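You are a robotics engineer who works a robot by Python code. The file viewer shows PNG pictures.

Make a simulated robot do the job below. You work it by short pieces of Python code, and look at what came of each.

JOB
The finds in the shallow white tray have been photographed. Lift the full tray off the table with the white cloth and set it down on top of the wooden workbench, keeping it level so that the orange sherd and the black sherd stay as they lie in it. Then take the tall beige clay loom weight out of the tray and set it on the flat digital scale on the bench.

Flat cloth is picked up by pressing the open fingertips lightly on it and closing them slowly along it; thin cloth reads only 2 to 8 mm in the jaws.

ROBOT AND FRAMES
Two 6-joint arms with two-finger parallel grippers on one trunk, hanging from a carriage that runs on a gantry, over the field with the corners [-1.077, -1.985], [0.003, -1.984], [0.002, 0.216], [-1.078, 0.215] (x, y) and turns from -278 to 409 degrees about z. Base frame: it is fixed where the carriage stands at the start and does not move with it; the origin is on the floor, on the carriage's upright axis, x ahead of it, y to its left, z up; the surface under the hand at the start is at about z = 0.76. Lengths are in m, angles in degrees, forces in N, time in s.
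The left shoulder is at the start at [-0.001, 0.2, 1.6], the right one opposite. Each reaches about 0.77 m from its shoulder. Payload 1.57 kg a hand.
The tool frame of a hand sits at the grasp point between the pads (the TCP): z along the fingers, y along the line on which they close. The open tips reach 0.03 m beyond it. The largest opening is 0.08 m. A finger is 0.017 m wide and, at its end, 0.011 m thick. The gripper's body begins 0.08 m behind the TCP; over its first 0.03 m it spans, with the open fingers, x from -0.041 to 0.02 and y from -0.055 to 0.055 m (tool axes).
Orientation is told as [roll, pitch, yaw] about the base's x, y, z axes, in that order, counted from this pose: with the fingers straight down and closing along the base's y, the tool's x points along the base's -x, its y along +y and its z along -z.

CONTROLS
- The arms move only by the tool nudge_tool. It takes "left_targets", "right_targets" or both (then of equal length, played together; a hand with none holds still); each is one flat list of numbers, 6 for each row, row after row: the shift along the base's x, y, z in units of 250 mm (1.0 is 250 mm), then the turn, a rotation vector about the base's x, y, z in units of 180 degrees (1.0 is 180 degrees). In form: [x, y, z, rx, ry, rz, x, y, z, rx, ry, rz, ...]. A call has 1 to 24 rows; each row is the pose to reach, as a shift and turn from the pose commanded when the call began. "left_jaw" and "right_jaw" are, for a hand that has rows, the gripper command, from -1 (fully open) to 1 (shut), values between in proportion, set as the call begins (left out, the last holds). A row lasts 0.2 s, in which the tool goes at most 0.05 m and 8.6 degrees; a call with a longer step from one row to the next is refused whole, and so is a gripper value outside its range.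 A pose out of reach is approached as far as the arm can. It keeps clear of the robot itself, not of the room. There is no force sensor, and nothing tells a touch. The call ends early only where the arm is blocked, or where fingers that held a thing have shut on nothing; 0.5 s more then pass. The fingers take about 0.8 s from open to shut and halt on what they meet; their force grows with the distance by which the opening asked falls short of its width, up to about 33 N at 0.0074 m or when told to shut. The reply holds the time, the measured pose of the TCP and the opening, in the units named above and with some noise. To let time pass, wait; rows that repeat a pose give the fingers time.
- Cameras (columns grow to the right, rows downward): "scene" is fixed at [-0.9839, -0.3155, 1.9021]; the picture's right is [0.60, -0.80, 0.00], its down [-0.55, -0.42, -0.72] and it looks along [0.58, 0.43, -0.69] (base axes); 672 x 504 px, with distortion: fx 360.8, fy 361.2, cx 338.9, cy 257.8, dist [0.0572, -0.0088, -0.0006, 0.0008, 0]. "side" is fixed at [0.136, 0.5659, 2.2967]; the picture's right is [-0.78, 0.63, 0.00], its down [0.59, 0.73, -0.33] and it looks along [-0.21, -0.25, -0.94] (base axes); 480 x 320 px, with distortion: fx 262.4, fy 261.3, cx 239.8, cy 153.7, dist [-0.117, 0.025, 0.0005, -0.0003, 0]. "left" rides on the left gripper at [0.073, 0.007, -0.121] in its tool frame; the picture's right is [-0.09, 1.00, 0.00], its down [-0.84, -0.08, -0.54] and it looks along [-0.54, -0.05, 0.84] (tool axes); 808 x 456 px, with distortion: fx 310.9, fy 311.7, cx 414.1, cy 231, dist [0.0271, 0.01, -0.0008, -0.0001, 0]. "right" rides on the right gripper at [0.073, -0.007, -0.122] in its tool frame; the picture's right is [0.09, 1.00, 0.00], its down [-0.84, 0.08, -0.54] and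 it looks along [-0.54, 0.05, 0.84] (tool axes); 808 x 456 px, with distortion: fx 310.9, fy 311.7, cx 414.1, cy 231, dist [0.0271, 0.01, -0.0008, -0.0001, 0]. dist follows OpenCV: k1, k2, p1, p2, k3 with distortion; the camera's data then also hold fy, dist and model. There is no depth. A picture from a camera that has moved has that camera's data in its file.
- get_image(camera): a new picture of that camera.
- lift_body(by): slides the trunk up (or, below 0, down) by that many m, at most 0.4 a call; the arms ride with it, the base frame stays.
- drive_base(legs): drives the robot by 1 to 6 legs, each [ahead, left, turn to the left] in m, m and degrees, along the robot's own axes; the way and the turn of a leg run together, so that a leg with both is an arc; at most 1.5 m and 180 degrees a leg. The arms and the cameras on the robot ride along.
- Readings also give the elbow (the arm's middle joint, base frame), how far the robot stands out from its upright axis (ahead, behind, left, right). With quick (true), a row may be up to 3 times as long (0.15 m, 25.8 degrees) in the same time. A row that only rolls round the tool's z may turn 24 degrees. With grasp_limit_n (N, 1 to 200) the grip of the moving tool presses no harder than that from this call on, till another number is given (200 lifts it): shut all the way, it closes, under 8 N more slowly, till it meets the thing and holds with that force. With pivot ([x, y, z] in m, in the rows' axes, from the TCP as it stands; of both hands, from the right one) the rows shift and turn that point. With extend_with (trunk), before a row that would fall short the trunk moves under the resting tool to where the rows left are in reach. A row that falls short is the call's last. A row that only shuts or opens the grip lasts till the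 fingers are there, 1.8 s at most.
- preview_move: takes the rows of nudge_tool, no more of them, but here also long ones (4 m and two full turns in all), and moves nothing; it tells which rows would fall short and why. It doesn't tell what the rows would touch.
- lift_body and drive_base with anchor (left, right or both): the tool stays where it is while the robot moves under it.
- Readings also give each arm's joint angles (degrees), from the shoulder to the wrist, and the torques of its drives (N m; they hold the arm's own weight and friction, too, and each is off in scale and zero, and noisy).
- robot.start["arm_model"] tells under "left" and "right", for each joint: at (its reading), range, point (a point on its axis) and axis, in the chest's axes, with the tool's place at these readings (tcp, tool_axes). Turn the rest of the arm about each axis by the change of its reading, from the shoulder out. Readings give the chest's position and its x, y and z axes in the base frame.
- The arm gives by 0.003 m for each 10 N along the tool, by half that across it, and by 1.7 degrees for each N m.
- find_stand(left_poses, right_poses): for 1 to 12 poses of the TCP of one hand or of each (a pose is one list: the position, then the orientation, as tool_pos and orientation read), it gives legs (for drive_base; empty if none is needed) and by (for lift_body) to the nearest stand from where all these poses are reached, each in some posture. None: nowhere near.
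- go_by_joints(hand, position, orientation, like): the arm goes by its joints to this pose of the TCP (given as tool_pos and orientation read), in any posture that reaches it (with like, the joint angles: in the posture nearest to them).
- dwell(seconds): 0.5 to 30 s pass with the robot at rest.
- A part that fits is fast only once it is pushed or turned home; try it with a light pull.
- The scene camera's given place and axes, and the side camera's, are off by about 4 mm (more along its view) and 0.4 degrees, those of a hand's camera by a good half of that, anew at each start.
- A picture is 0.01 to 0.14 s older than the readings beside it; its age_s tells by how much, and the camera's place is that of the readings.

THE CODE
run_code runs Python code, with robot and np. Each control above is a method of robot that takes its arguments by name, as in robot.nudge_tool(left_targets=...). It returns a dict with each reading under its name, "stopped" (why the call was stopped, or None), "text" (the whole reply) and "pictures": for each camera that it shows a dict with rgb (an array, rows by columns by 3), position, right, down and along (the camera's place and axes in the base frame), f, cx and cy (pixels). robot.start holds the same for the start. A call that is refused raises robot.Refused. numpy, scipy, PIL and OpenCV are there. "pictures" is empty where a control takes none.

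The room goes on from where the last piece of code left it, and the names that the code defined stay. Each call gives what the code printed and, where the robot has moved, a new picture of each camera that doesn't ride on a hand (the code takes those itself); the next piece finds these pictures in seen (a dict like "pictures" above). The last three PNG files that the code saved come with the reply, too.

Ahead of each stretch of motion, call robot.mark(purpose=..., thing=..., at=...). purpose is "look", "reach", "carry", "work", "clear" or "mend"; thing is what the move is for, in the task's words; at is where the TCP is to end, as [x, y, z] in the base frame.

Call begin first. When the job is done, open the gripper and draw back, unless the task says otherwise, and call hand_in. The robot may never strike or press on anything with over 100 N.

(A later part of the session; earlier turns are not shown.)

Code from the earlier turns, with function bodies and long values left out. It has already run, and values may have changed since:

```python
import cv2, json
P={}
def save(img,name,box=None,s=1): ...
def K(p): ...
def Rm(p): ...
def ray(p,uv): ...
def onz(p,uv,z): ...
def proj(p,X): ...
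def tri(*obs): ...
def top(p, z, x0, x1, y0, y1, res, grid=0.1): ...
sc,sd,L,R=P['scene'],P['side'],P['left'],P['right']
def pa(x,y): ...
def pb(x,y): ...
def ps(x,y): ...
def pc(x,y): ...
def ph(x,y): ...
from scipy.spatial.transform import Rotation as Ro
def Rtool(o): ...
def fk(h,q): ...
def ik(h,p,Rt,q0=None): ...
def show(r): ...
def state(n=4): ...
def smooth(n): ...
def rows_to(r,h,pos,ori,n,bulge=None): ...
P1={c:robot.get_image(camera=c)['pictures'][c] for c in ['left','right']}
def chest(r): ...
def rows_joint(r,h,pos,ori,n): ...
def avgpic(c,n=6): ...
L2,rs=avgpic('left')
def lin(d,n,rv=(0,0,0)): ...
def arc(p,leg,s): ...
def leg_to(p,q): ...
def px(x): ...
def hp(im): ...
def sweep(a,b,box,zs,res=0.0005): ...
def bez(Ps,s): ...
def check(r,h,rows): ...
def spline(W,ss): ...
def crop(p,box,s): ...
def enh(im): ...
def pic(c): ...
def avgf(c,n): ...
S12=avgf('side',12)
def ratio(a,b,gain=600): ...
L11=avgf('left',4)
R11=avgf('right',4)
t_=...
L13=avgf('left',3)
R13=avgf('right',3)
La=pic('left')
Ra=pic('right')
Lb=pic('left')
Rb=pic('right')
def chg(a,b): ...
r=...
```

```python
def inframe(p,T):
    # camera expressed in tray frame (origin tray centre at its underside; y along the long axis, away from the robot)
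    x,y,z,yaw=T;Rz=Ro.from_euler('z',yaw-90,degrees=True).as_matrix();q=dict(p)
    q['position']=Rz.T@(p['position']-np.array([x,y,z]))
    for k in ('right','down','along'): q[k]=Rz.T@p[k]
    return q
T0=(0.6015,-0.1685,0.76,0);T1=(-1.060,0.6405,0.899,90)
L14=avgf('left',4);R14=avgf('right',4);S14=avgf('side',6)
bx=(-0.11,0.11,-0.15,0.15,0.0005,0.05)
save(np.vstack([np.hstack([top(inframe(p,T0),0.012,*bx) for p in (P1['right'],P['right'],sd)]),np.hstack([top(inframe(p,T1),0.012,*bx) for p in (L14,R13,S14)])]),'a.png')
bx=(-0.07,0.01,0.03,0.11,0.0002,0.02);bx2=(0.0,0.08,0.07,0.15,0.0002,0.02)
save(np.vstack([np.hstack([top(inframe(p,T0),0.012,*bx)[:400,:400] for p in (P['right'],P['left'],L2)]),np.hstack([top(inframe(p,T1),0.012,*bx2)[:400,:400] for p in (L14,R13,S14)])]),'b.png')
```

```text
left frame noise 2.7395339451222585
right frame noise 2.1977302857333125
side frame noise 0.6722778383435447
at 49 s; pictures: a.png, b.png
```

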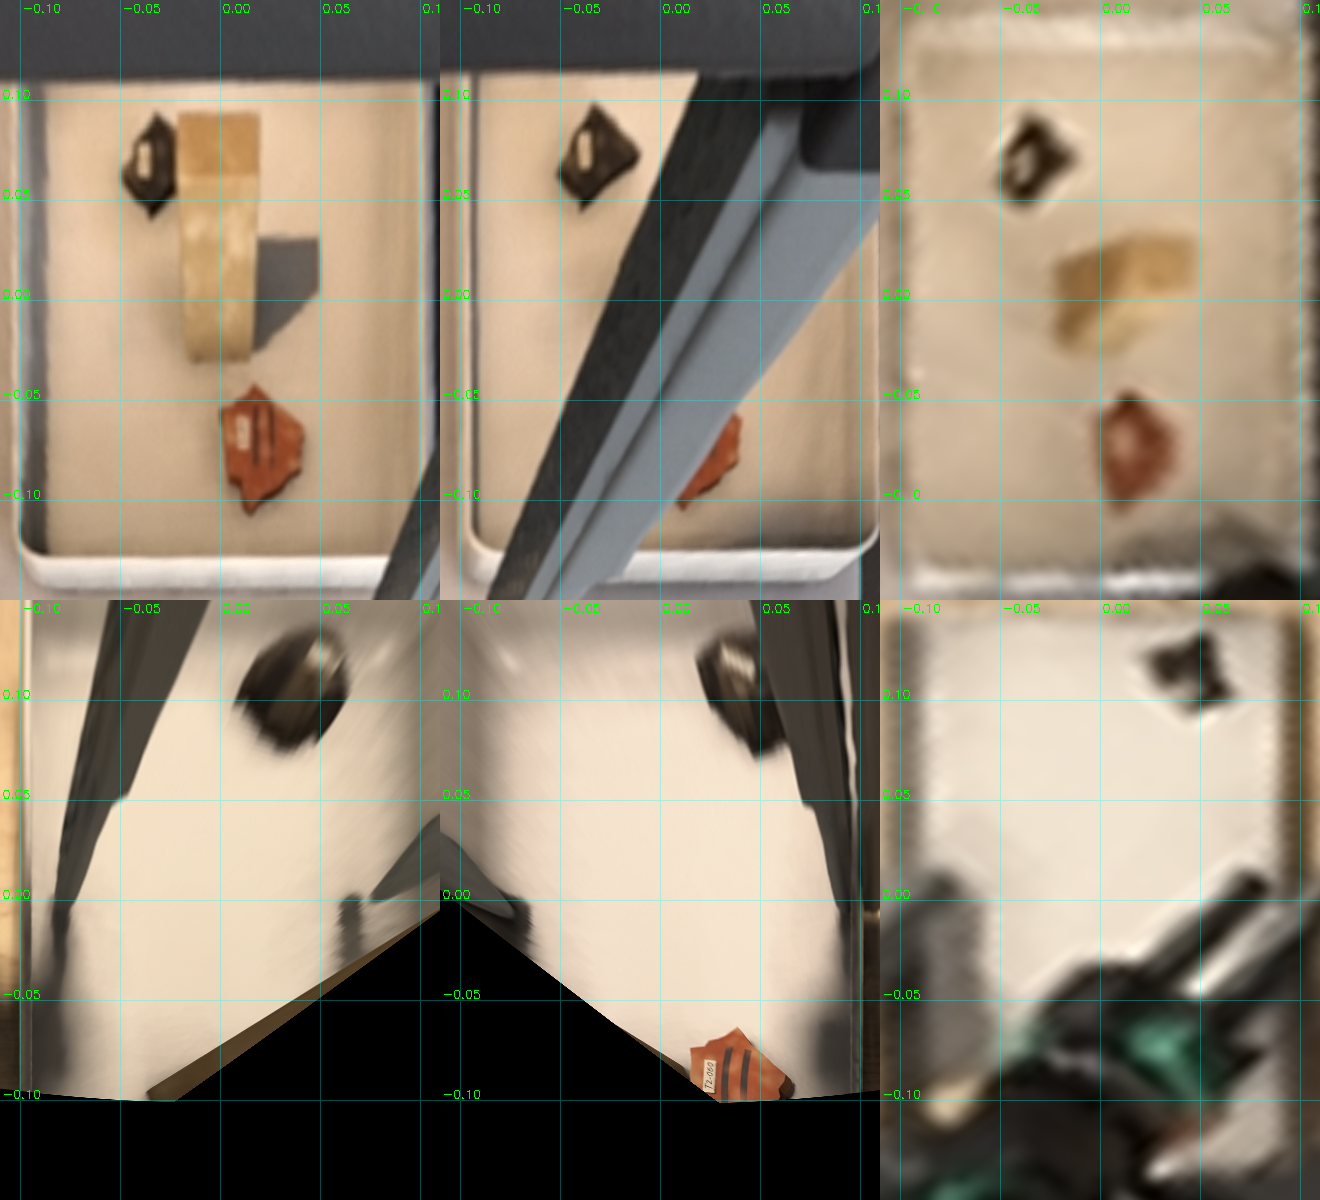

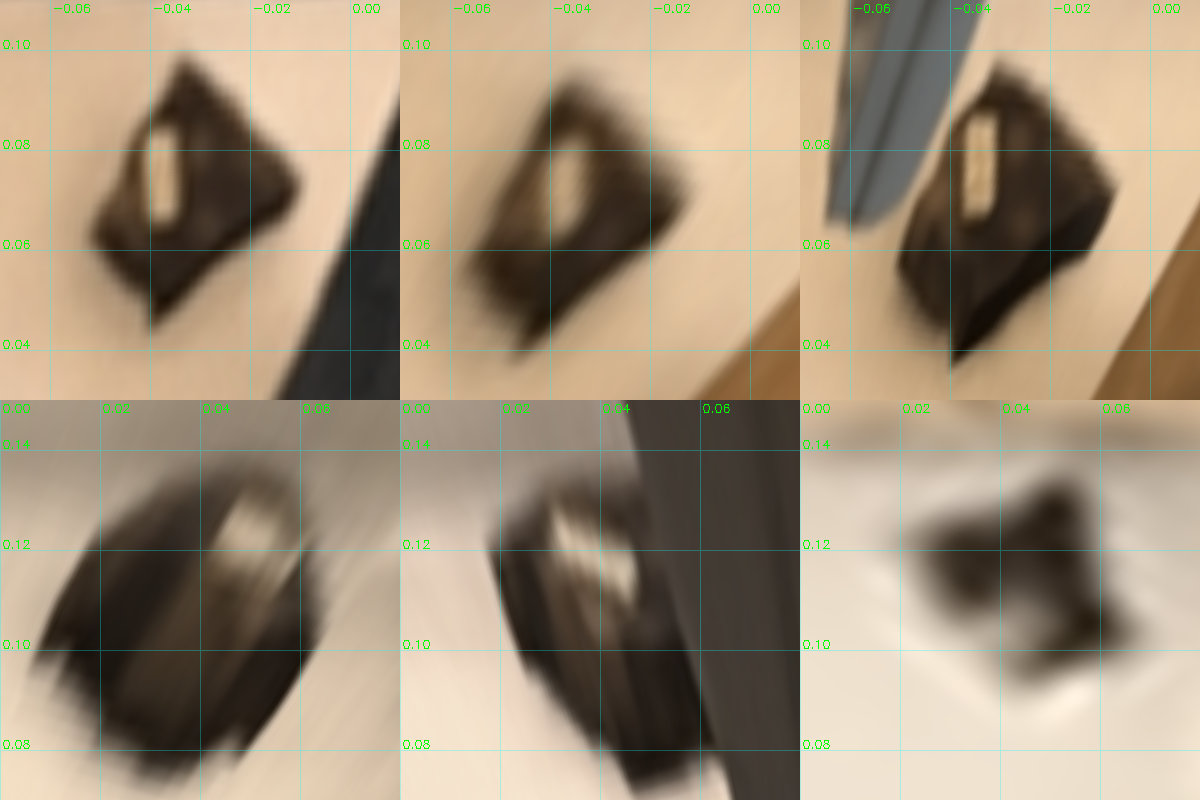

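```python
A90=Ro.from_euler('z',90,degrees=True).as_matrix()
def zt(pit,yaw): return Rtool([0,-pit,yaw])[:,2]
def tcp_for_tip(xy,zlow,pit,yaw,s=0.026):
    z=zlow+0.03*np.cos(np.radians(pit))+0.0085*np.sin(np.radians(pit))
    Rt=Rtool([0,-pit,yaw]);o=Rt[:,2]*s+Rt[:,0]*0.002
    return np.array([xy[0]-o[0],xy[1]-o[1],z])
for rx in (-0.88,-0.85):
  for cz in (1.43,1.44):
    for pit in (30,33):
        print(rx,cz,pit)
        for xy,yaw in (((-1.018,0.7525),108),((-1.093,0.7115),53)):
            for dz in (0,0.035):
                p=tcp_for_tip(xy,0.9055+dz,pit,yaw)
                print('  ',p.round(3),ik('left',A90.T@(p-[rx,0.21,cz]),A90.T@Rtool([0,-pit,yaw])))
```

```text
-0.88 1.43 30
   [-1.015  0.742  0.936] (array([-13.2,  38.2,   0. ,  39.7, -18.9, -53.2,  39.3]), 0.0)
   [-1.015  0.742  0.971] (array([-13.3,  38.6,   0. ,  43.2, -19.2, -55. ,  38.5]), 20.4)
   [-1.1    0.703  0.936] (array([ 13.4,  46.2,   0. ,  20.3,  31.1, -55. , -67.2]), 24.2)
   [-1.1    0.703  0.971] (array([ 14. ,  58.6,   0. ,   2. ,  33.1, -54.2, -71.4]), 35.5)
-0.88 1.43 33
   [-1.014  0.741  0.935] (array([-14. ,  35.4,   0. ,  43.4, -21.5, -52. ,  41.3]), 0.0)
   [-1.014  0.741  0.97 ] (array([-13.8,  32.9,   0. ,  52.7, -20.7, -55. ,  38.7]), 16.7)
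   [-1.101  0.702  0.935] (array([ 13.1,  29.5,   0. ,  48.5,  30.9, -55. , -62.1]), 23.2)
   [-1.101  0.702  0.97 ] (array([ 12. ,  21.9,   0. ,  65.1,  28.8, -55. , -56.5]), 43.7)
-0.88 1.44 30
   [-1.015  0.742  0.936] (array([-13.2,  40.1,   0. ,  33.3, -20.1, -48.9,  41.2]), 0.0)
   [-1.015  0.742  0.971] (array([-13.3,  38.3,   0. ,  42.8, -19. , -55. ,  38.5]), 13.7)
   [-1.1    0.703  0.936] (array([ 12.8,  38.8,   0. ,  32.2,  29.4, -55. , -63.8]), 18.2)
   [-1.1    0.703  0.971] (array([ 13.9,  57.4,   0. ,   2. ,  33.7, -52.2, -72.2]), 31.9)
-0.88 1.44 33
   [-1.014  0.741  0.935] (array([-14. ,  36.9,   0. ,  37.9, -22.8, -48.3,  43.3]), 0.0)
   [-1.014  0.741  0.97 ] (array([-13.9,  33.7,   0. ,  50.3, -20.7, -55. ,  39.3]), 10.4)
   [-1.101  0.702  0.935] (array([ 13.4,  31.4,   0. ,  44.3,  31.3, -55. , -63.5]), 16.3)
   [-1.101  0.702  0.97 ] (array([ 12.3,  23.7,   0. ,  61. ,  29.4, -55. , -57.9]), 38.3)
-0.85 1.43 30
   [-1.015  0.742  0.936] (array([ -9.3,  35.9,   0. ,  44.1, -16.5, -54. ,  34. ]), 0.0)
   [-1.015  0.742  0.971] (array([ -9.2,  34.3,   0. ,  50.6, -16.5, -55. ,  32.8]), 21.5)
   [-1.1    0.703  0.936] (array([ 17.3,  48.4,   0. ,  16.3,  32.4, -55. , -72.1]), 19.6)
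   [-1.1    0.703  0.971] (array([ 17.8,  58.7,   0. ,   2. ,  33.8, -54.9, -75.1]), 30.7)
-0.85 1.43 33
   [-1.014  0.741  0.935] (array([-10. ,  33.2,   0. ,  47.5, -18.8, -52.4,  35.8]), 0.0)
   [-1.014  0.741  0.97 ] (array([ -9.8,  30.4,   0. ,  56.9, -18.1, -55. ,  33.5]), 16.7)
   [-1.101  0.702  0.935] (array([ 18.6,  45.7,   0. ,  19.5,  36.4, -55. , -75.5]), 20.6)
   [-1.101  0.702  0.97 ] (array([ 19.3,  57.6,   0. ,   2. ,  38.6, -54.6, -80.2]), 32.2)
-0.85 1.44 30
   [-1.015  0.742  0.936] (array([ -9.3,  37.3,   0. ,  38.8, -17.4, -50.3,  35.4]), 0.0)
   [-1.015  0.742  0.971] (array([ -9.3,  35.2,   0. ,  48.2, -16.5, -55. ,  33.2]), 14.9)
   [-1.1    0.703  0.936] (array([ 16.9,  43.9,   0. ,  23.3,  31.4, -55. , -70.1]), 14.7)
   [-1.1    0.703  0.971] (array([ 17.6,  57.5,   0. ,   2. ,  34.4, -52.9, -75.9]), 27.1)
-0.85 1.44 33
   [-1.014  0.741  0.935] (array([-10. ,  34.4,   0. ,  42.7, -19.8, -49. ,  37.4]), 0.0)
   [-1.014  0.741  0.97 ] (array([ -9.9,  31.4,   0. ,  54.3, -18.2, -55. ,  34.1]), 10.6)
   [-1.101  0.702  0.935] (array([ 18. ,  39.8,   0. ,  29.2,  34.7, -55. , -72.3]), 14.8)
   [-1.101  0.702  0.97 ] (array([ 19.2,  56.4,   0. ,   2. ,  39.3, -52.6, -81. ]), 28.5)
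at 49 s; pictures: none, as the robot has not moved
```

```python
def fast(S,p,z):
    W=np.array(p)-0.225*z-S;hz=np.hypot(W[0],W[1]);d=np.linalg.norm(W);a,b=0.3047,0.2374
    if d>=a+b: return None
    e=np.arccos((d*d-a*a-b*b)/(2*a*b));u=np.arctan2(hz,-W[2])-np.arctan2(b*np.sin(e),a+b*np.cos(e))
    f=u+e+np.radians(8.09);ax=np.array([np.sin(f)*W[0]/hz,np.sin(f)*W[1]/hz,-np.cos(f)])
    return np.degrees(e)+14.4,-np.degrees(np.arccos(ax@z))
def window(S2,p,z):
    ok=[cz for cz in np.arange(1.3,1.637,0.002) if (lambda o:o is not None and o[0]>24 and o[1]>-54)(fast(np.r_[S2,cz],p,z))]
    return (round(min(ok),3),round(max(ok),3)) if ok else None
for hd in (90,70,60,50,40):
    for sx in (-1.15,-1.1):
        S2=np.array([sx,0.21+0.2*np.cos(np.radians(hd))])
        for pit in (20,25,30):
            print(hd,sx,pit,[window(S2,tcp_for_tip(xy,0.9055,pit,yaw),zt(pit,yaw)) for xy,yaw in (((-1.018,0.7525),108),((-1.093,0.7115),53),((-1.01,0.52),90))],'weight',window(S2,[-1.075,0.53,0.962],zt(30,90)),window(S2,[-0.807,0.67,0.975],zt(30,55)))
```

```text
90 -1.15 20 [None, (np.float64(1.466), np.float64(1.468)), (np.float64(1.558), np.float64(1.618))] weight (np.float64(1.528), np.float64(1.636)) (np.float64(1.428), np.float64(1.45))
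90 -1.15 25 [None, (np.float64(1.47), np.float64(1.482)), (np.float64(1.542), np.float64(1.618))] weight (np.float64(1.528), np.float64(1.636)) (np.float64(1.428), np.float64(1.45))
90 -1.15 30 [(np.float64(1.412), np.float64(1.416)), (np.float64(1.466), np.float64(1.49)), (np.float64(1.522), np.float64(1.616))] weight (np.float64(1.528), np.float64(1.636)) (np.float64(1.428), np.float64(1.45))
90 -1.1 20 [None, (np.float64(1.466), np.float64(1.466)), (np.float64(1.556), np.float64(1.63))] weight (np.float64(1.52), np.float64(1.636)) (np.float64(1.456), np.float64(1.492))
90 -1.1 25 [(np.float64(1.424), np.float64(1.426)), (np.float64(1.47), np.float64(1.476)), (np.float64(1.534), np.float64(1.63))] weight (np.float64(1.52), np.float64(1.636)) (np.float64(1.456), np.float64(1.492))
90 -1.1 30 [(np.float64(1.426), np.float64(1.44)), (np.float64(1.468), np.float64(1.484)), (np.float64(1.508), np.float64(1.628))] weight (np.float64(1.52), np.float64(1.636)) (np.float64(1.456), np.float64(1.492))
70 -1.15 20 [(np.float64(1.478), np.float64(1.48)), (np.float64(1.524), np.float64(1.544)), (np.float64(1.572), np.float64(1.636))] weight (np.float64(1.53), np.float64(1.636)) (np.float64(1.476), np.float64(1.522))
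70 -1.15 25 [(np.float64(1.48), np.float64(1.492)), (np.float64(1.516), np.float64(1.55)), (np.float64(1.558), np.float64(1.636))] weight (np.float64(1.53), np.float64(1.636)) (np.float64(1.476), np.float64(1.522))
70 -1.15 30 [(np.float64(1.476), np.float64(1.498)), (np.float64(1.504), np.float64(1.554)), (np.float64(1.544), np.float64(1.636))] weight (np.float64(1.53), np.float64(1.636)) (np.float64(1.476), np.float64(1.522))
70 -1.1 20 [(np.float64(1.49), np.float64(1.5)), (np.float64(1.526), np.float64(1.542)), (np.float64(1.56), np.float64(1.636))] weight (np.float64(1.51), np.float64(1.636)) (np.float64(1.496), np.float64(1.556))
70 -1.1 25 [(np.float64(1.488), np.float64(1.51)), (np.float64(1.522), np.float64(1.548)), (np.float64(1.538), np.float64(1.636))] weight (np.float64(1.51), np.float64(1.636)) (np.float64(1.496), np.float64(1.556))
70 -1.1 30 [(np.float64(1.48), np.float64(1.518)), (np.float64(1.514), np.float64(1.548)), (np.float64(1.514), np.float64(1.636))] weight (np.float64(1.51), np.float64(1.636)) (np.float64(1.496), np.float64(1.556))
60 -1.15 20 [(np.float64(1.506), np.float64(1.514)), (np.float64(1.54), np.float64(1.572)), (np.float64(1.578), np.float64(1.636))] weight (np.float64(1.532), np.float64(1.636)) (np.float64(1.492), np.float64(1.546))
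60 -1.15 25 [(np.float64(1.504), np.float64(1.522)), (np.float64(1.53), np.float64(1.576)), (np.float64(1.566), np.float64(1.636))] weight (np.float64(1.532), np.float64(1.636)) (np.float64(1.492), np.float64(1.546))
60 -1.15 30 [(np.float64(1.496), np.float64(1.526)), (np.float64(1.516), np.float64(1.576)), (np.float64(1.558), np.float64(1.636))] weight (np.float64(1.532), np.float64(1.636)) (np.float64(1.492), np.float64(1.546))
60 -1.1 20 [(np.float64(1.514), np.float64(1.532)), (np.float64(1.544), np.float64(1.57)), (np.float64(1.562), np.float64(1.636))] weight (np.float64(1.5), np.float64(1.636)) (np.float64(1.508), np.float64(1.578))
60 -1.1 25 [(np.float64(1.508), np.float64(1.54)), (np.float64(1.538), np.float64(1.572)), (np.float64(1.542), np.float64(1.636))] weight (np.float64(1.5), np.float64(1.636)) (np.float64(1.508), np.float64(1.578))
60 -1.1 30 [(np.float64(1.498), np.float64(1.544)), (np.float64(1.528), np.float64(1.572)), (np.float64(1.524), np.float64(1.636))] weight (np.float64(1.5), np.float64(1.636)) (np.float64(1.508), np.float64(1.578))
50 -1.15 20 [(np.float64(1.526), np.float64(1.542)), (np.float64(1.552), np.float64(1.592)), (np.float64(1.586), np.float64(1.636))] weight (np.float64(1.54), np.float64(1.636)) (np.float64(1.504), np.float64(1.566))
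50 -1.15 25 [(np.float64(1.52), np.float64(1.546)), (np.float64(1.538), np.float64(1.596)), (np.float64(1.578), np.float64(1.636))] weight (np.float64(1.54), np.float64(1.636)) (np.float64(1.504), np.float64(1.566))
50 -1.15 30 [(np.float64(1.512), np.float64(1.548)), (np.float64(1.524), np.float64(1.594)), (np.float64(1.578), np.float64(1.636))] weight (np.float64(1.54), np.float64(1.636)) (np.float64(1.504), np.float64(1.566))
50 -1.1 20 [(np.float64(1.532), np.float64(1.558)), (np.float64(1.558), np.float64(1.59)), (np.float64(1.564), np.float64(1.636))] weight (np.float64(1.49), np.float64(1.636)) (np.float64(1.518), np.float64(1.596))
50 -1.1 25 [(np.float64(1.522), np.float64(1.564)), (np.float64(1.548), np.float64(1.592)), (np.float64(1.55), np.float64(1.636))] weight (np.float64(1.49), np.float64(1.636)) (np.float64(1.518), np.float64(1.596))
50 -1.1 30 [(np.float64(1.51), np.float64(1.566)), (np.float64(1.538), np.float64(1.59)), (np.float64(1.544), np.float64(1.636))] weight (np.float64(1.49), np.float64(1.636)) (np.float64(1.518), np.float64(1.596))
40 -1.15 20 [(np.float64(1.54), np.float64(1.56)), (np.float64(1.558), np.float64(1.608)), (np.float64(1.594), np.float64(1.636))] weight (np.float64(1.556), np.float64(1.636)) (np.float64(1.514), np.float64(1.58))
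40 -1.15 25 [(np.float64(1.534), np.float64(1.564)), (np.float64(1.544), np.float64(1.61)), (np.float64(1.592), np.float64(1.636))] weight (np.float64(1.556), np.float64(1.636)) (np.float64(1.514), np.float64(1.58))
40 -1.15 30 [(np.float64(1.524), np.float64(1.564)), (np.float64(1.528), np.float64(1.608)), (np.float64(1.596), np.float64(1.636))] weight (np.float64(1.556), np.float64(1.636)) (np.float64(1.514), np.float64(1.58))
40 -1.1 20 [(np.float64(1.544), np.float64(1.576)), (np.float64(1.566), np.float64(1.606)), (np.float64(1.57), np.float64(1.636))] weight (np.float64(1.484), np.float64(1.636)) (np.float64(1.524), np.float64(1.608))
40 -1.1 25 [(np.float64(1.534), np.float64(1.58)), (np.float64(1.556), np.float64(1.606)), (np.float64(1.564), np.float64(1.636))] weight (np.float64(1.484), np.float64(1.636)) (np.float64(1.524), np.float64(1.608))
40 -1.1 30 [(np.float64(1.52), np.float64(1.58)), (np.float64(1.544), np.float64(1.604)), (np.float64(1.57), np.float64(1.636))] weight (np.float64(1.484), np.float64(1.636)) (np.float64(1.524), np.float64(1.608))
at 49 s; pictures: none, as the robot has not moved
```

```python
robot.mark(purpose='clear',thing='shallow white tray',at=[-1.16,0.626,1.114])
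r=robot.lift_body(by=0.178)
print(r['t'],r['stopped'],r['left_tool_pos'],r['right_tool_pos'])
L15=avgf('left',4);R15=avgf('right',4)
robot.mark(purpose='mend',thing='black sherd',at=[-1.015,0.742,0.936])
r=robot.drive_base(legs=[leg_to(np.array([-1.0669,0.0991,89.83]),[-0.957,0.208,45])])
print(r['text'])
S16=avgf('side',8);C16=avgf('scene',8)
bx=(-0.13,0.13,-0.17,0.19,0.0004,0.05)
save(np.hstack([top(inframe(p,T1),0.012,*bx) for p in (S16,C16)]),'a.png')
save(np.hstack([top(inframe(p,T1),0.012,*bx) for p in (L15,R15)]),'b.png')
```

```text
51.6 None [-1.1594, 0.6267, 1.1139] [-0.9602, 0.6274, 1.1153]
left frame noise 1.3898598620829197
right frame noise 3.692392226390376
t: 54.2
left_tool_pos: [-0.6521, 0.6483, 1.1129]
left_orientation: [-0.3, -41.8, 45.6]
left_width: 0.0316
left_joint angles: [-15.6, 24.5, 0.0, 67.6, -12.9, -52.1, 20.0]
left_joint torques: [0.54, 10.07, 0.0, 5.94, -0.05, 0.57, -0.02]
left_elbow: [-0.9618, 0.4258, 1.3042]
right_tool_pos: [-0.512, 0.5098, 1.1145]
right_orientation: [0.0, -41.8, 45.3]
right_width: 0.0316
right_joint angles: [-14.1, 24.0, 0.0, 68.6, -11.8, -52.2, 17.8]
right_joint torques: [-0.33, 12.8, 0.19, 4.99, -0.31, 0.72, 0.0]
right_elbow: [-0.7362, 0.2003, 1.3038]
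trunk travel left (down, up): [-0.567, 0.069]
robot x, y, heading: [-0.9602, 0.2073, 45.6]
stands out: [0.555, 0.094, 0.277, 0.276]
chest position: [-0.9559, 0.2071, 1.5679]
chest axes: [[0.7035, 0.7107, 0.0], [-0.7107, 0.7035, 0.0], [0.0, 0.0, 1.0]]
side frame noise 0.6998734240080464
scene frame noise 0.6827775253676878
at 54 s; pictures: scene, side, a.png, b.png
```

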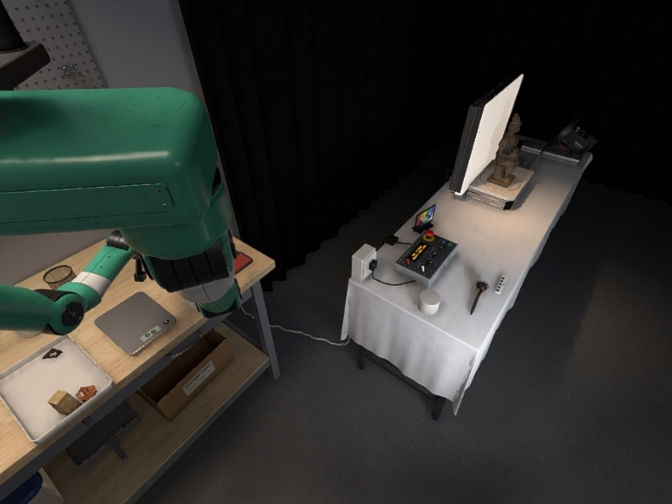

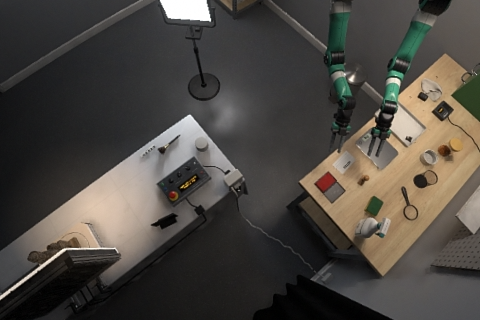

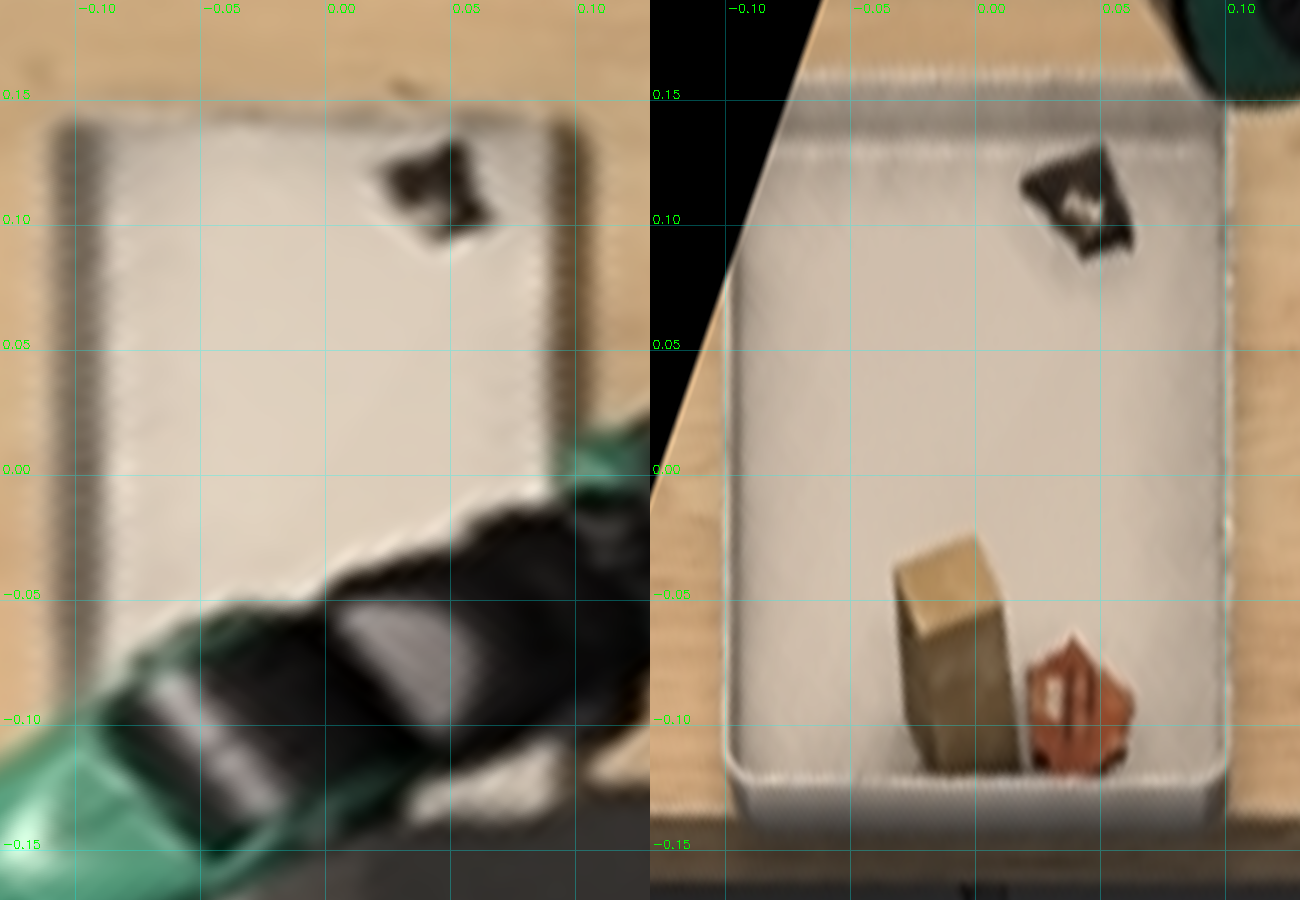

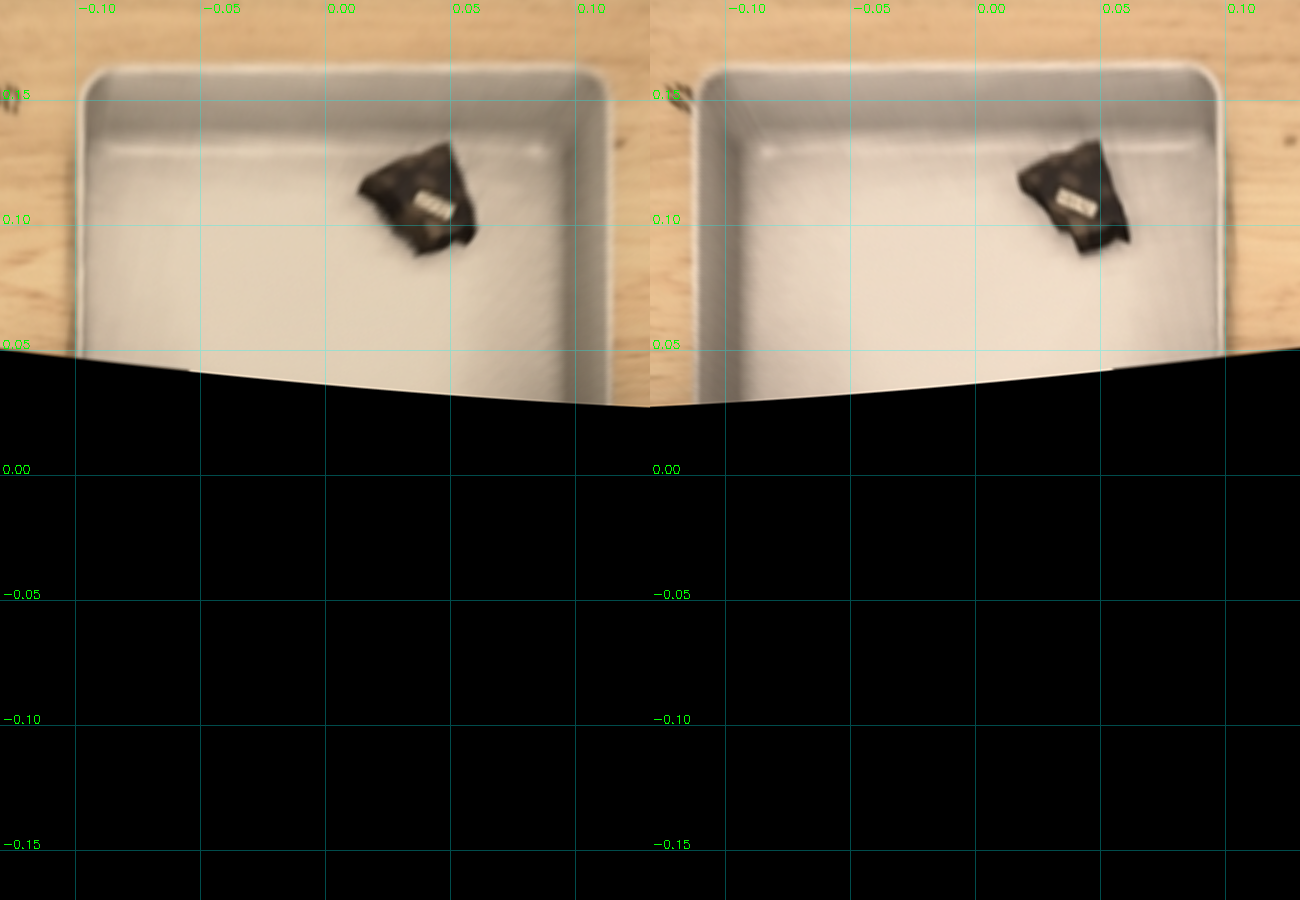

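```python
c,A=chest(r);SL=(c+A@[0,0.1996,0])[:2];print(SL)
gp=np.array([-1.060+0.0428,0.6405+0.1063]);gq=np.array([-1.060-0.0333,0.642+0.0673])
for pit in (24,27,30,33):
    print(pit,[window(SL,tcp_for_tip(xy,0.9055,pit,yaw),zt(pit,yaw)) for xy,yaw in ((gp,118),(gq,52))])
lt=rows_joint(r,'left',tcp_for_tip(gp,0.9055+0.033,30,118),[0,-30,118],18)
def lows(r,h,rows):
    p0=np.array(r[h+'_tool_pos']);Rr=Rtool(r[h+'_orientation'])
    for row in np.array(rows).reshape(-1,6):
        Rt=Ro.from_rotvec(row[3:]*np.pi).as_matrix()@Rr;p=p0+row[:3]*.25
        print('tipR',(p+Rt@[0.0085,-0.03,0.03]).round(3),'tipL',(p+Rt@[0.0085,0.03,0.03]).round(3),'cam',(p+Rt@[0.073,0.007,-0.121]).round(3))
lows(r,'left',lt)
print(robot.preview_move(left_targets=lt)['text'])
```

```text
[-1.0978  0.3475]
24 [(np.float64(1.538), np.float64(1.564)), (np.float64(1.556), np.float64(1.598))]
27 [(np.float64(1.534), np.float64(1.564)), (np.float64(1.55), np.float64(1.598))]
30 [(np.float64(1.53), np.float64(1.564)), (np.float64(1.544), np.float64(1.596))]
33 [(np.float64(1.524), np.float64(1.562)), (np.float64(1.538), np.float64(1.592))]
left [ 19.   16.5   0.   50.4 -30.6 -52.3  69.7] 0.0
tipR [-0.624  0.639  1.083] tipL [-0.667  0.681  1.083] cam [-0.754  0.558  1.153]
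tipR [-0.632  0.646  1.079] tipL [-0.676  0.687  1.078] cam [-0.759  0.562  1.15 ]
tipR [-0.644  0.657  1.072] tipL [-0.691  0.695  1.071] cam [-0.767  0.567  1.145]
tipR [-0.661  0.671  1.063] tipL [-0.71   0.705  1.062] cam [-0.777  0.574  1.138]
tipR [-0.682  0.685  1.053] tipL [-0.734  0.716  1.051] cam [-0.79   0.582  1.13 ]
tipR [-0.707  0.701  1.041] tipL [-0.761  0.727  1.039] cam [-0.804  0.589  1.121]
tipR [-0.734  0.715  1.029] tipL [-0.791  0.736  1.026] cam [-0.82   0.597  1.112]
tipR [-0.764  0.729  1.016] tipL [-0.822  0.743  1.014] cam [-0.837  0.604  1.102]
tipR [-0.796  0.74   1.003] tipL [-0.855  0.749  1.001] cam [-0.854  0.61   1.092]
tipR [-0.828  0.749  0.991] tipL [-0.888  0.751  0.99 ] cam [-0.872  0.615  1.083]
tipR [-0.859  0.756  0.98 ] tipL [-0.919  0.752  0.979] cam [-0.889  0.619  1.073]
tipR [-0.889  0.76   0.97 ] tipL [-0.948  0.75   0.969] cam [-0.905  0.622  1.065]
tipR [-0.917  0.761  0.961] tipL [-0.975  0.746  0.96 ] cam [-0.92   0.623  1.057]
tipR [-0.941  0.762  0.953] tipL [-0.998  0.742  0.952] cam [-0.934  0.624  1.05 ]
tipR [-0.961  0.761  0.947] tipL [-1.016  0.737  0.946] cam [-0.945  0.625  1.045]
tipR [-0.976  0.759  0.942] tipL [-1.03   0.733  0.942] cam [-0.953  0.624  1.04 ]
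tipR [-0.986  0.758  0.939] tipL [-1.039  0.73   0.939] cam [-0.958  0.624  1.038]
tipR [-0.989  0.758  0.938] tipL [-1.042  0.729  0.938] cam [-0.96   0.624  1.037]
every row is in reach
at 54 s; pictures: scene, side
```

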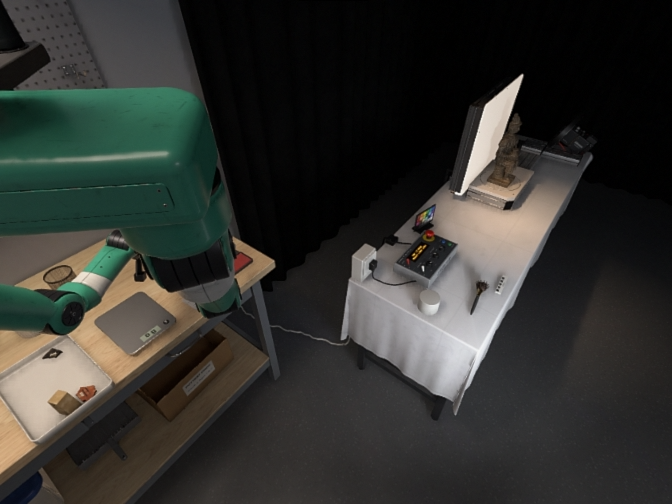

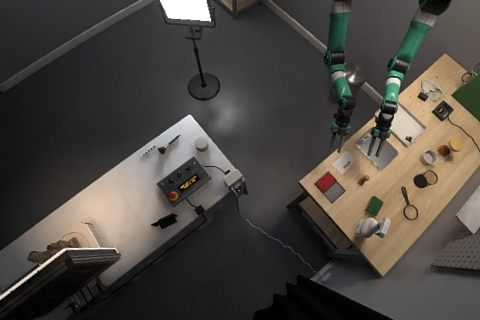

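```python
G=tcp_for_tip(gp,0.9055,30,118)
robot.mark(purpose='mend',thing='black sherd',at=[float(v) for v in G])
r=robot.nudge_tool(left_targets=lt,left_jaw=-0.1)
print(r['text'])
L17=avgf('left',4)
def tcp(r,h='left'):
    c,A=chest(r);p,Rr,_=fk(h,r[h+'_joint angles']);return (c+A@p+np.array(r[h+'_tool_pos']))/2
print(G,tcp(r))
def overlay(p,z,box,res,polys):
    im=top(p,z,*box,res,0.02)
    for poly,col in polys:
        cv2.polylines(im,[np.array([[(q[0]-box[0])/res,(box[3]-q[1])/res] for q in poly]).round().astype(np.int32)],True,col,1)
    return im
def feet(P_,ori,w):
    Rt=Rtool(ori);return [([P_+Rt@[x,sg*y,0.03] for x,y in ((-.0085,w/2),(.0085,w/2),(.0085,w/2+.011),(-.0085,w/2+.011))],(255,0,0)) for sg in (1,-1)]
save(L17['rgb'],'l.png',s=1.5)
save(np.hstack([overlay(p,0.911,(-1.08,-0.94,0.68,0.82),0.0002,feet(G,[0,-30,118],0.044)) for p in (L17,R15)]),'a.png')
```

```text
t: 58.2
left_tool_pos: [-1.0118, 0.736, 0.9691]
left_orientation: [-0.3, -30.0, 118.1]
left_width: 0.0437
left_joint angles: [19.1, 16.2, 0.0, 51.0, -30.4, -52.3, 69.4]
left_joint torques: [0.56, 7.61, -0.01, 4.31, -0.31, 0.24, 0.07]
left_elbow: [-1.047, 0.4553, 1.2828]
right_tool_pos: [-0.5117, 0.5098, 1.1146]
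right_orientation: [0.0, -41.8, 45.3]
right_width: 0.0316
right_joint angles: [-14.1, 24.0, 0.0, 68.6, -11.8, -52.3, 17.8]
right_joint torques: [-0.55, 12.46, 0.28, 5.18, -0.2, 0.77, -0.04]
right_elbow: [-0.736, 0.1985, 1.3038]
left joints allow a turn about the tool's z of: [240.0, -100.0]
trunk travel left (down, up): [-0.567, 0.069]
robot x, y, heading: [-0.9601, 0.2074, 45.6]
stands out: [0.555, 0.094, 0.442, 0.276]
chest position: [-0.9558, 0.2072, 1.5679]
chest axes: [[0.7037, 0.7105, 0.0], [-0.7105, 0.7037, 0.0], [0.0, 0.0, 1.0]]
left frame noise 3.0774594494229697
[-1.0119  0.7369  0.9357] [-1.0115  0.7361  0.9693]
at 58 s; pictures: scene, side, l.png, a.png
```

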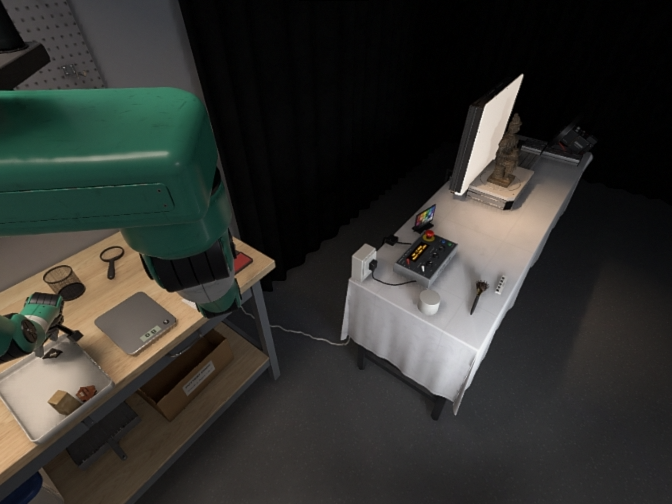

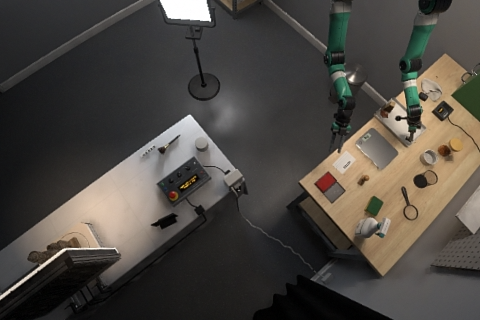

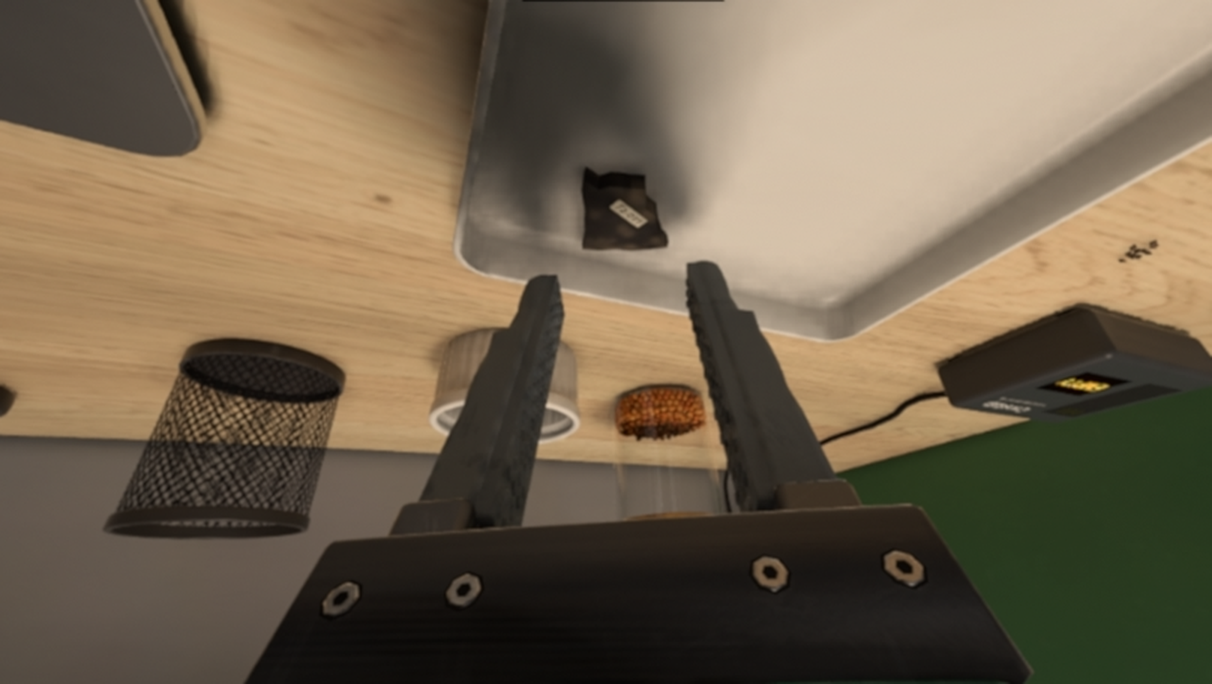

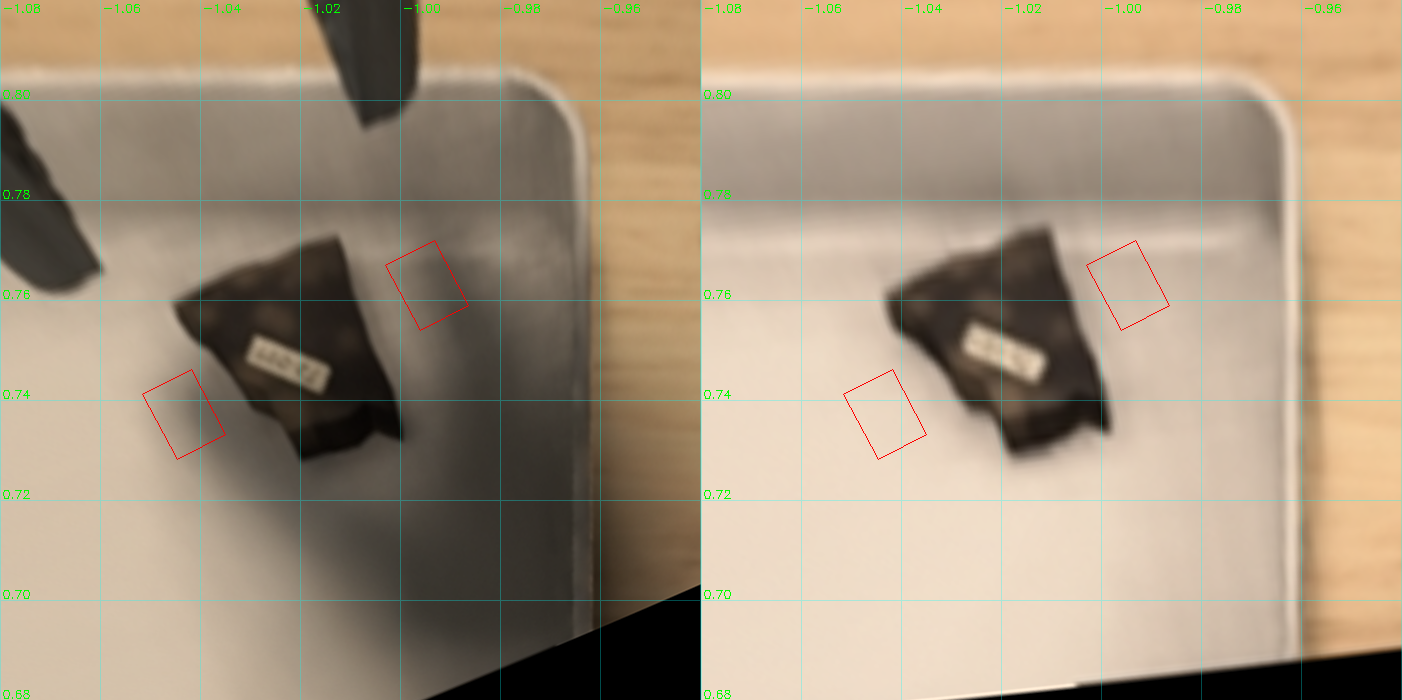

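```python
G=G+[-0.001,0,-0.0002]
robot.mark(purpose='mend',thing='black sherd',at=[float(v) for v in G])
p_=tcp(r)
r=robot.lift_body(by=-0.009)
p_=(p_-[0,0,0.009]+tcp(r))/2;print(p_,r['chest position'])
r=robot.nudge_tool(left_targets=lin(G-p_,5))
print(r['stopped'],tcp(r),r['left_orientation'],r['left_joint angles'],r['left_joint torques'])
if r['stopped'] is None and np.linalg.norm(tcp(r)-G)<0.003:
    r=robot.nudge_tool(left_targets=[0]*6,left_jaw=1,grasp_limit_n=9)
    print(r['text'])
L18=avgf('left',4)
save(L18['rgb'],'l.png',s=1.5)
save(overlay(L18,0.911,(-1.08,-0.94,0.68,0.82),0.0002,[]),'a.png')
```

```text
[-1.012   0.7361  0.9603] [-0.9561, 0.2081, 1.5601]
None [-1.0125  0.7373  0.9359] [-0.3, -30.0, 118.1] [19.3, 22.4, 0.0, 32.9, -36.5, -42.2, 78.2] [0.49, 9.16, -0.03, 3.61, -0.27, 0.2, 0.06]
t: 63.7
left_tool_pos: [-1.0124, 0.7361, 0.935]
left_orientation: [0.1, -30.1, 118.0]
left_width: 0.0
left_joint angles: [19.1, 22.5, 0.0, 32.7, -36.7, -42.4, 78.3]
left_joint torques: [0.37, 9.08, -0.05, 3.48, -0.25, 0.19, 0.07]
left_elbow: [-1.0337, 0.482, 1.2916]
right_tool_pos: [-0.51, 0.51, 1.105]
right_orientation: [0.0, -41.8, 45.3]
right_width: 0.0316
right_joint angles: [-14.1, 24.0, 0.0, 68.5, -11.8, -52.2, 17.8]
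right_joint torques: [0.0, 12.72, 0.26, 5.18, -0.18, 0.75, -0.02]
right_elbow: [-0.7335, 0.1984, 1.2938]
left joints allow a turn about the tool's z of: [250.0, -90.0]
trunk travel left (down, up): [-0.558, 0.078]
robot x, y, heading: [-0.9601, 0.2074, 45.6]
stands out: [0.555, 0.094, 0.436, 0.276]
chest position: [-0.9561, 0.2081, 1.5601]
chest axes: [[0.7037, 0.7105, 0.0], [-0.7105, 0.7037, 0.0], [0.0, 0.0, 1.0]]
left frame noise 4.238016711270628
at 64 s; pictures: scene, side, l.png, a.png
```

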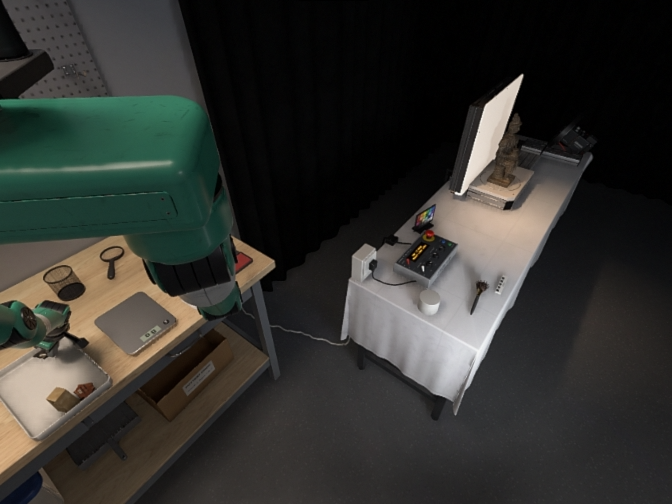

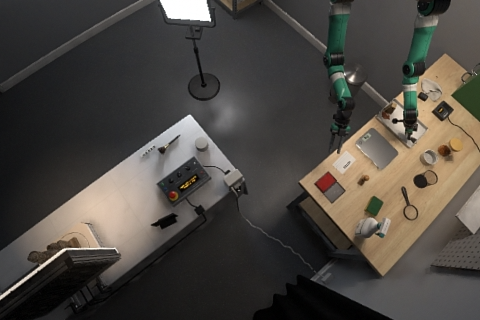

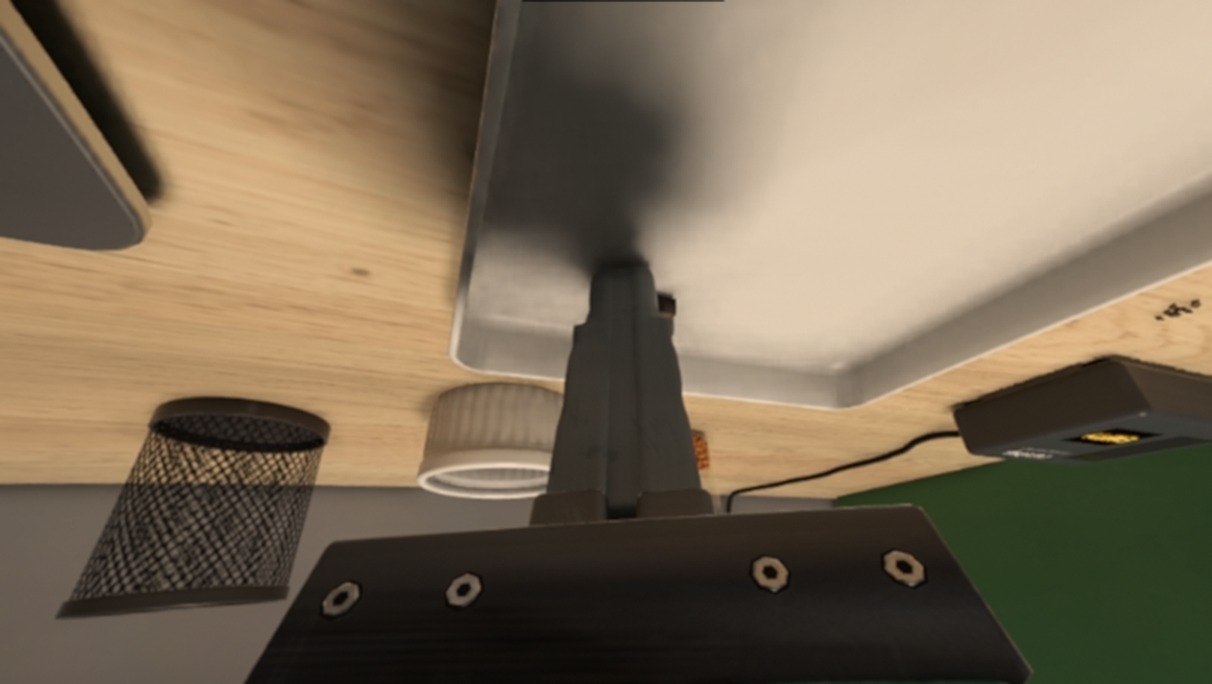

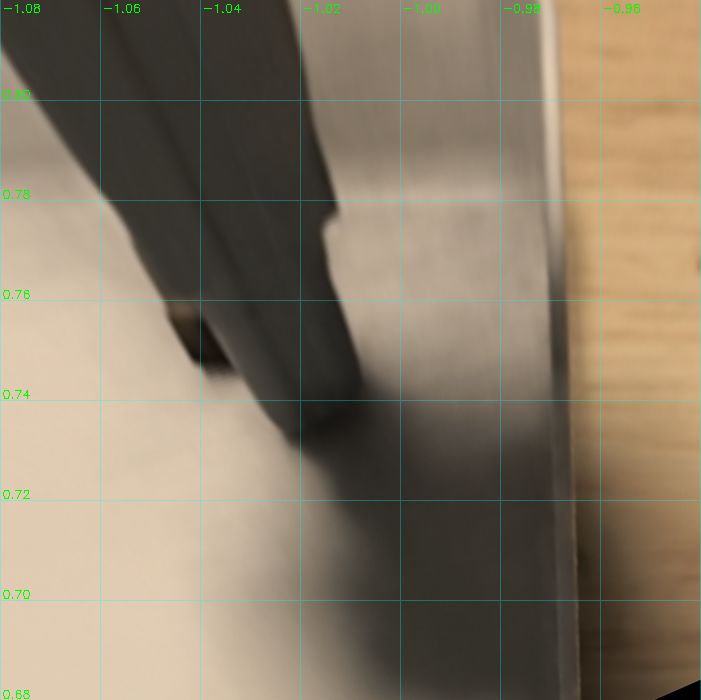

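```python
S18=avgf('side',8);C18=avgf('scene',8)
bx=(-1.2,-0.92,0.48,0.84,0.0004,0.05)
save(np.hstack([top(p,0.911,*bx) for p in (S18,C18)]),'a.png')
save(np.hstack([top(p,0.9275,*bx) for p in (L17,L18)]),'b.png')
save(np.hstack([crop(C18,(10,310,100,400),8),crop(S18,(380,105,440,165),12)]),'c.png')
```

```text
side frame noise 0.7000342912913329
scene frame noise 0.6830579653714923
at 64 s; pictures: a.png, b.png, c.png
```

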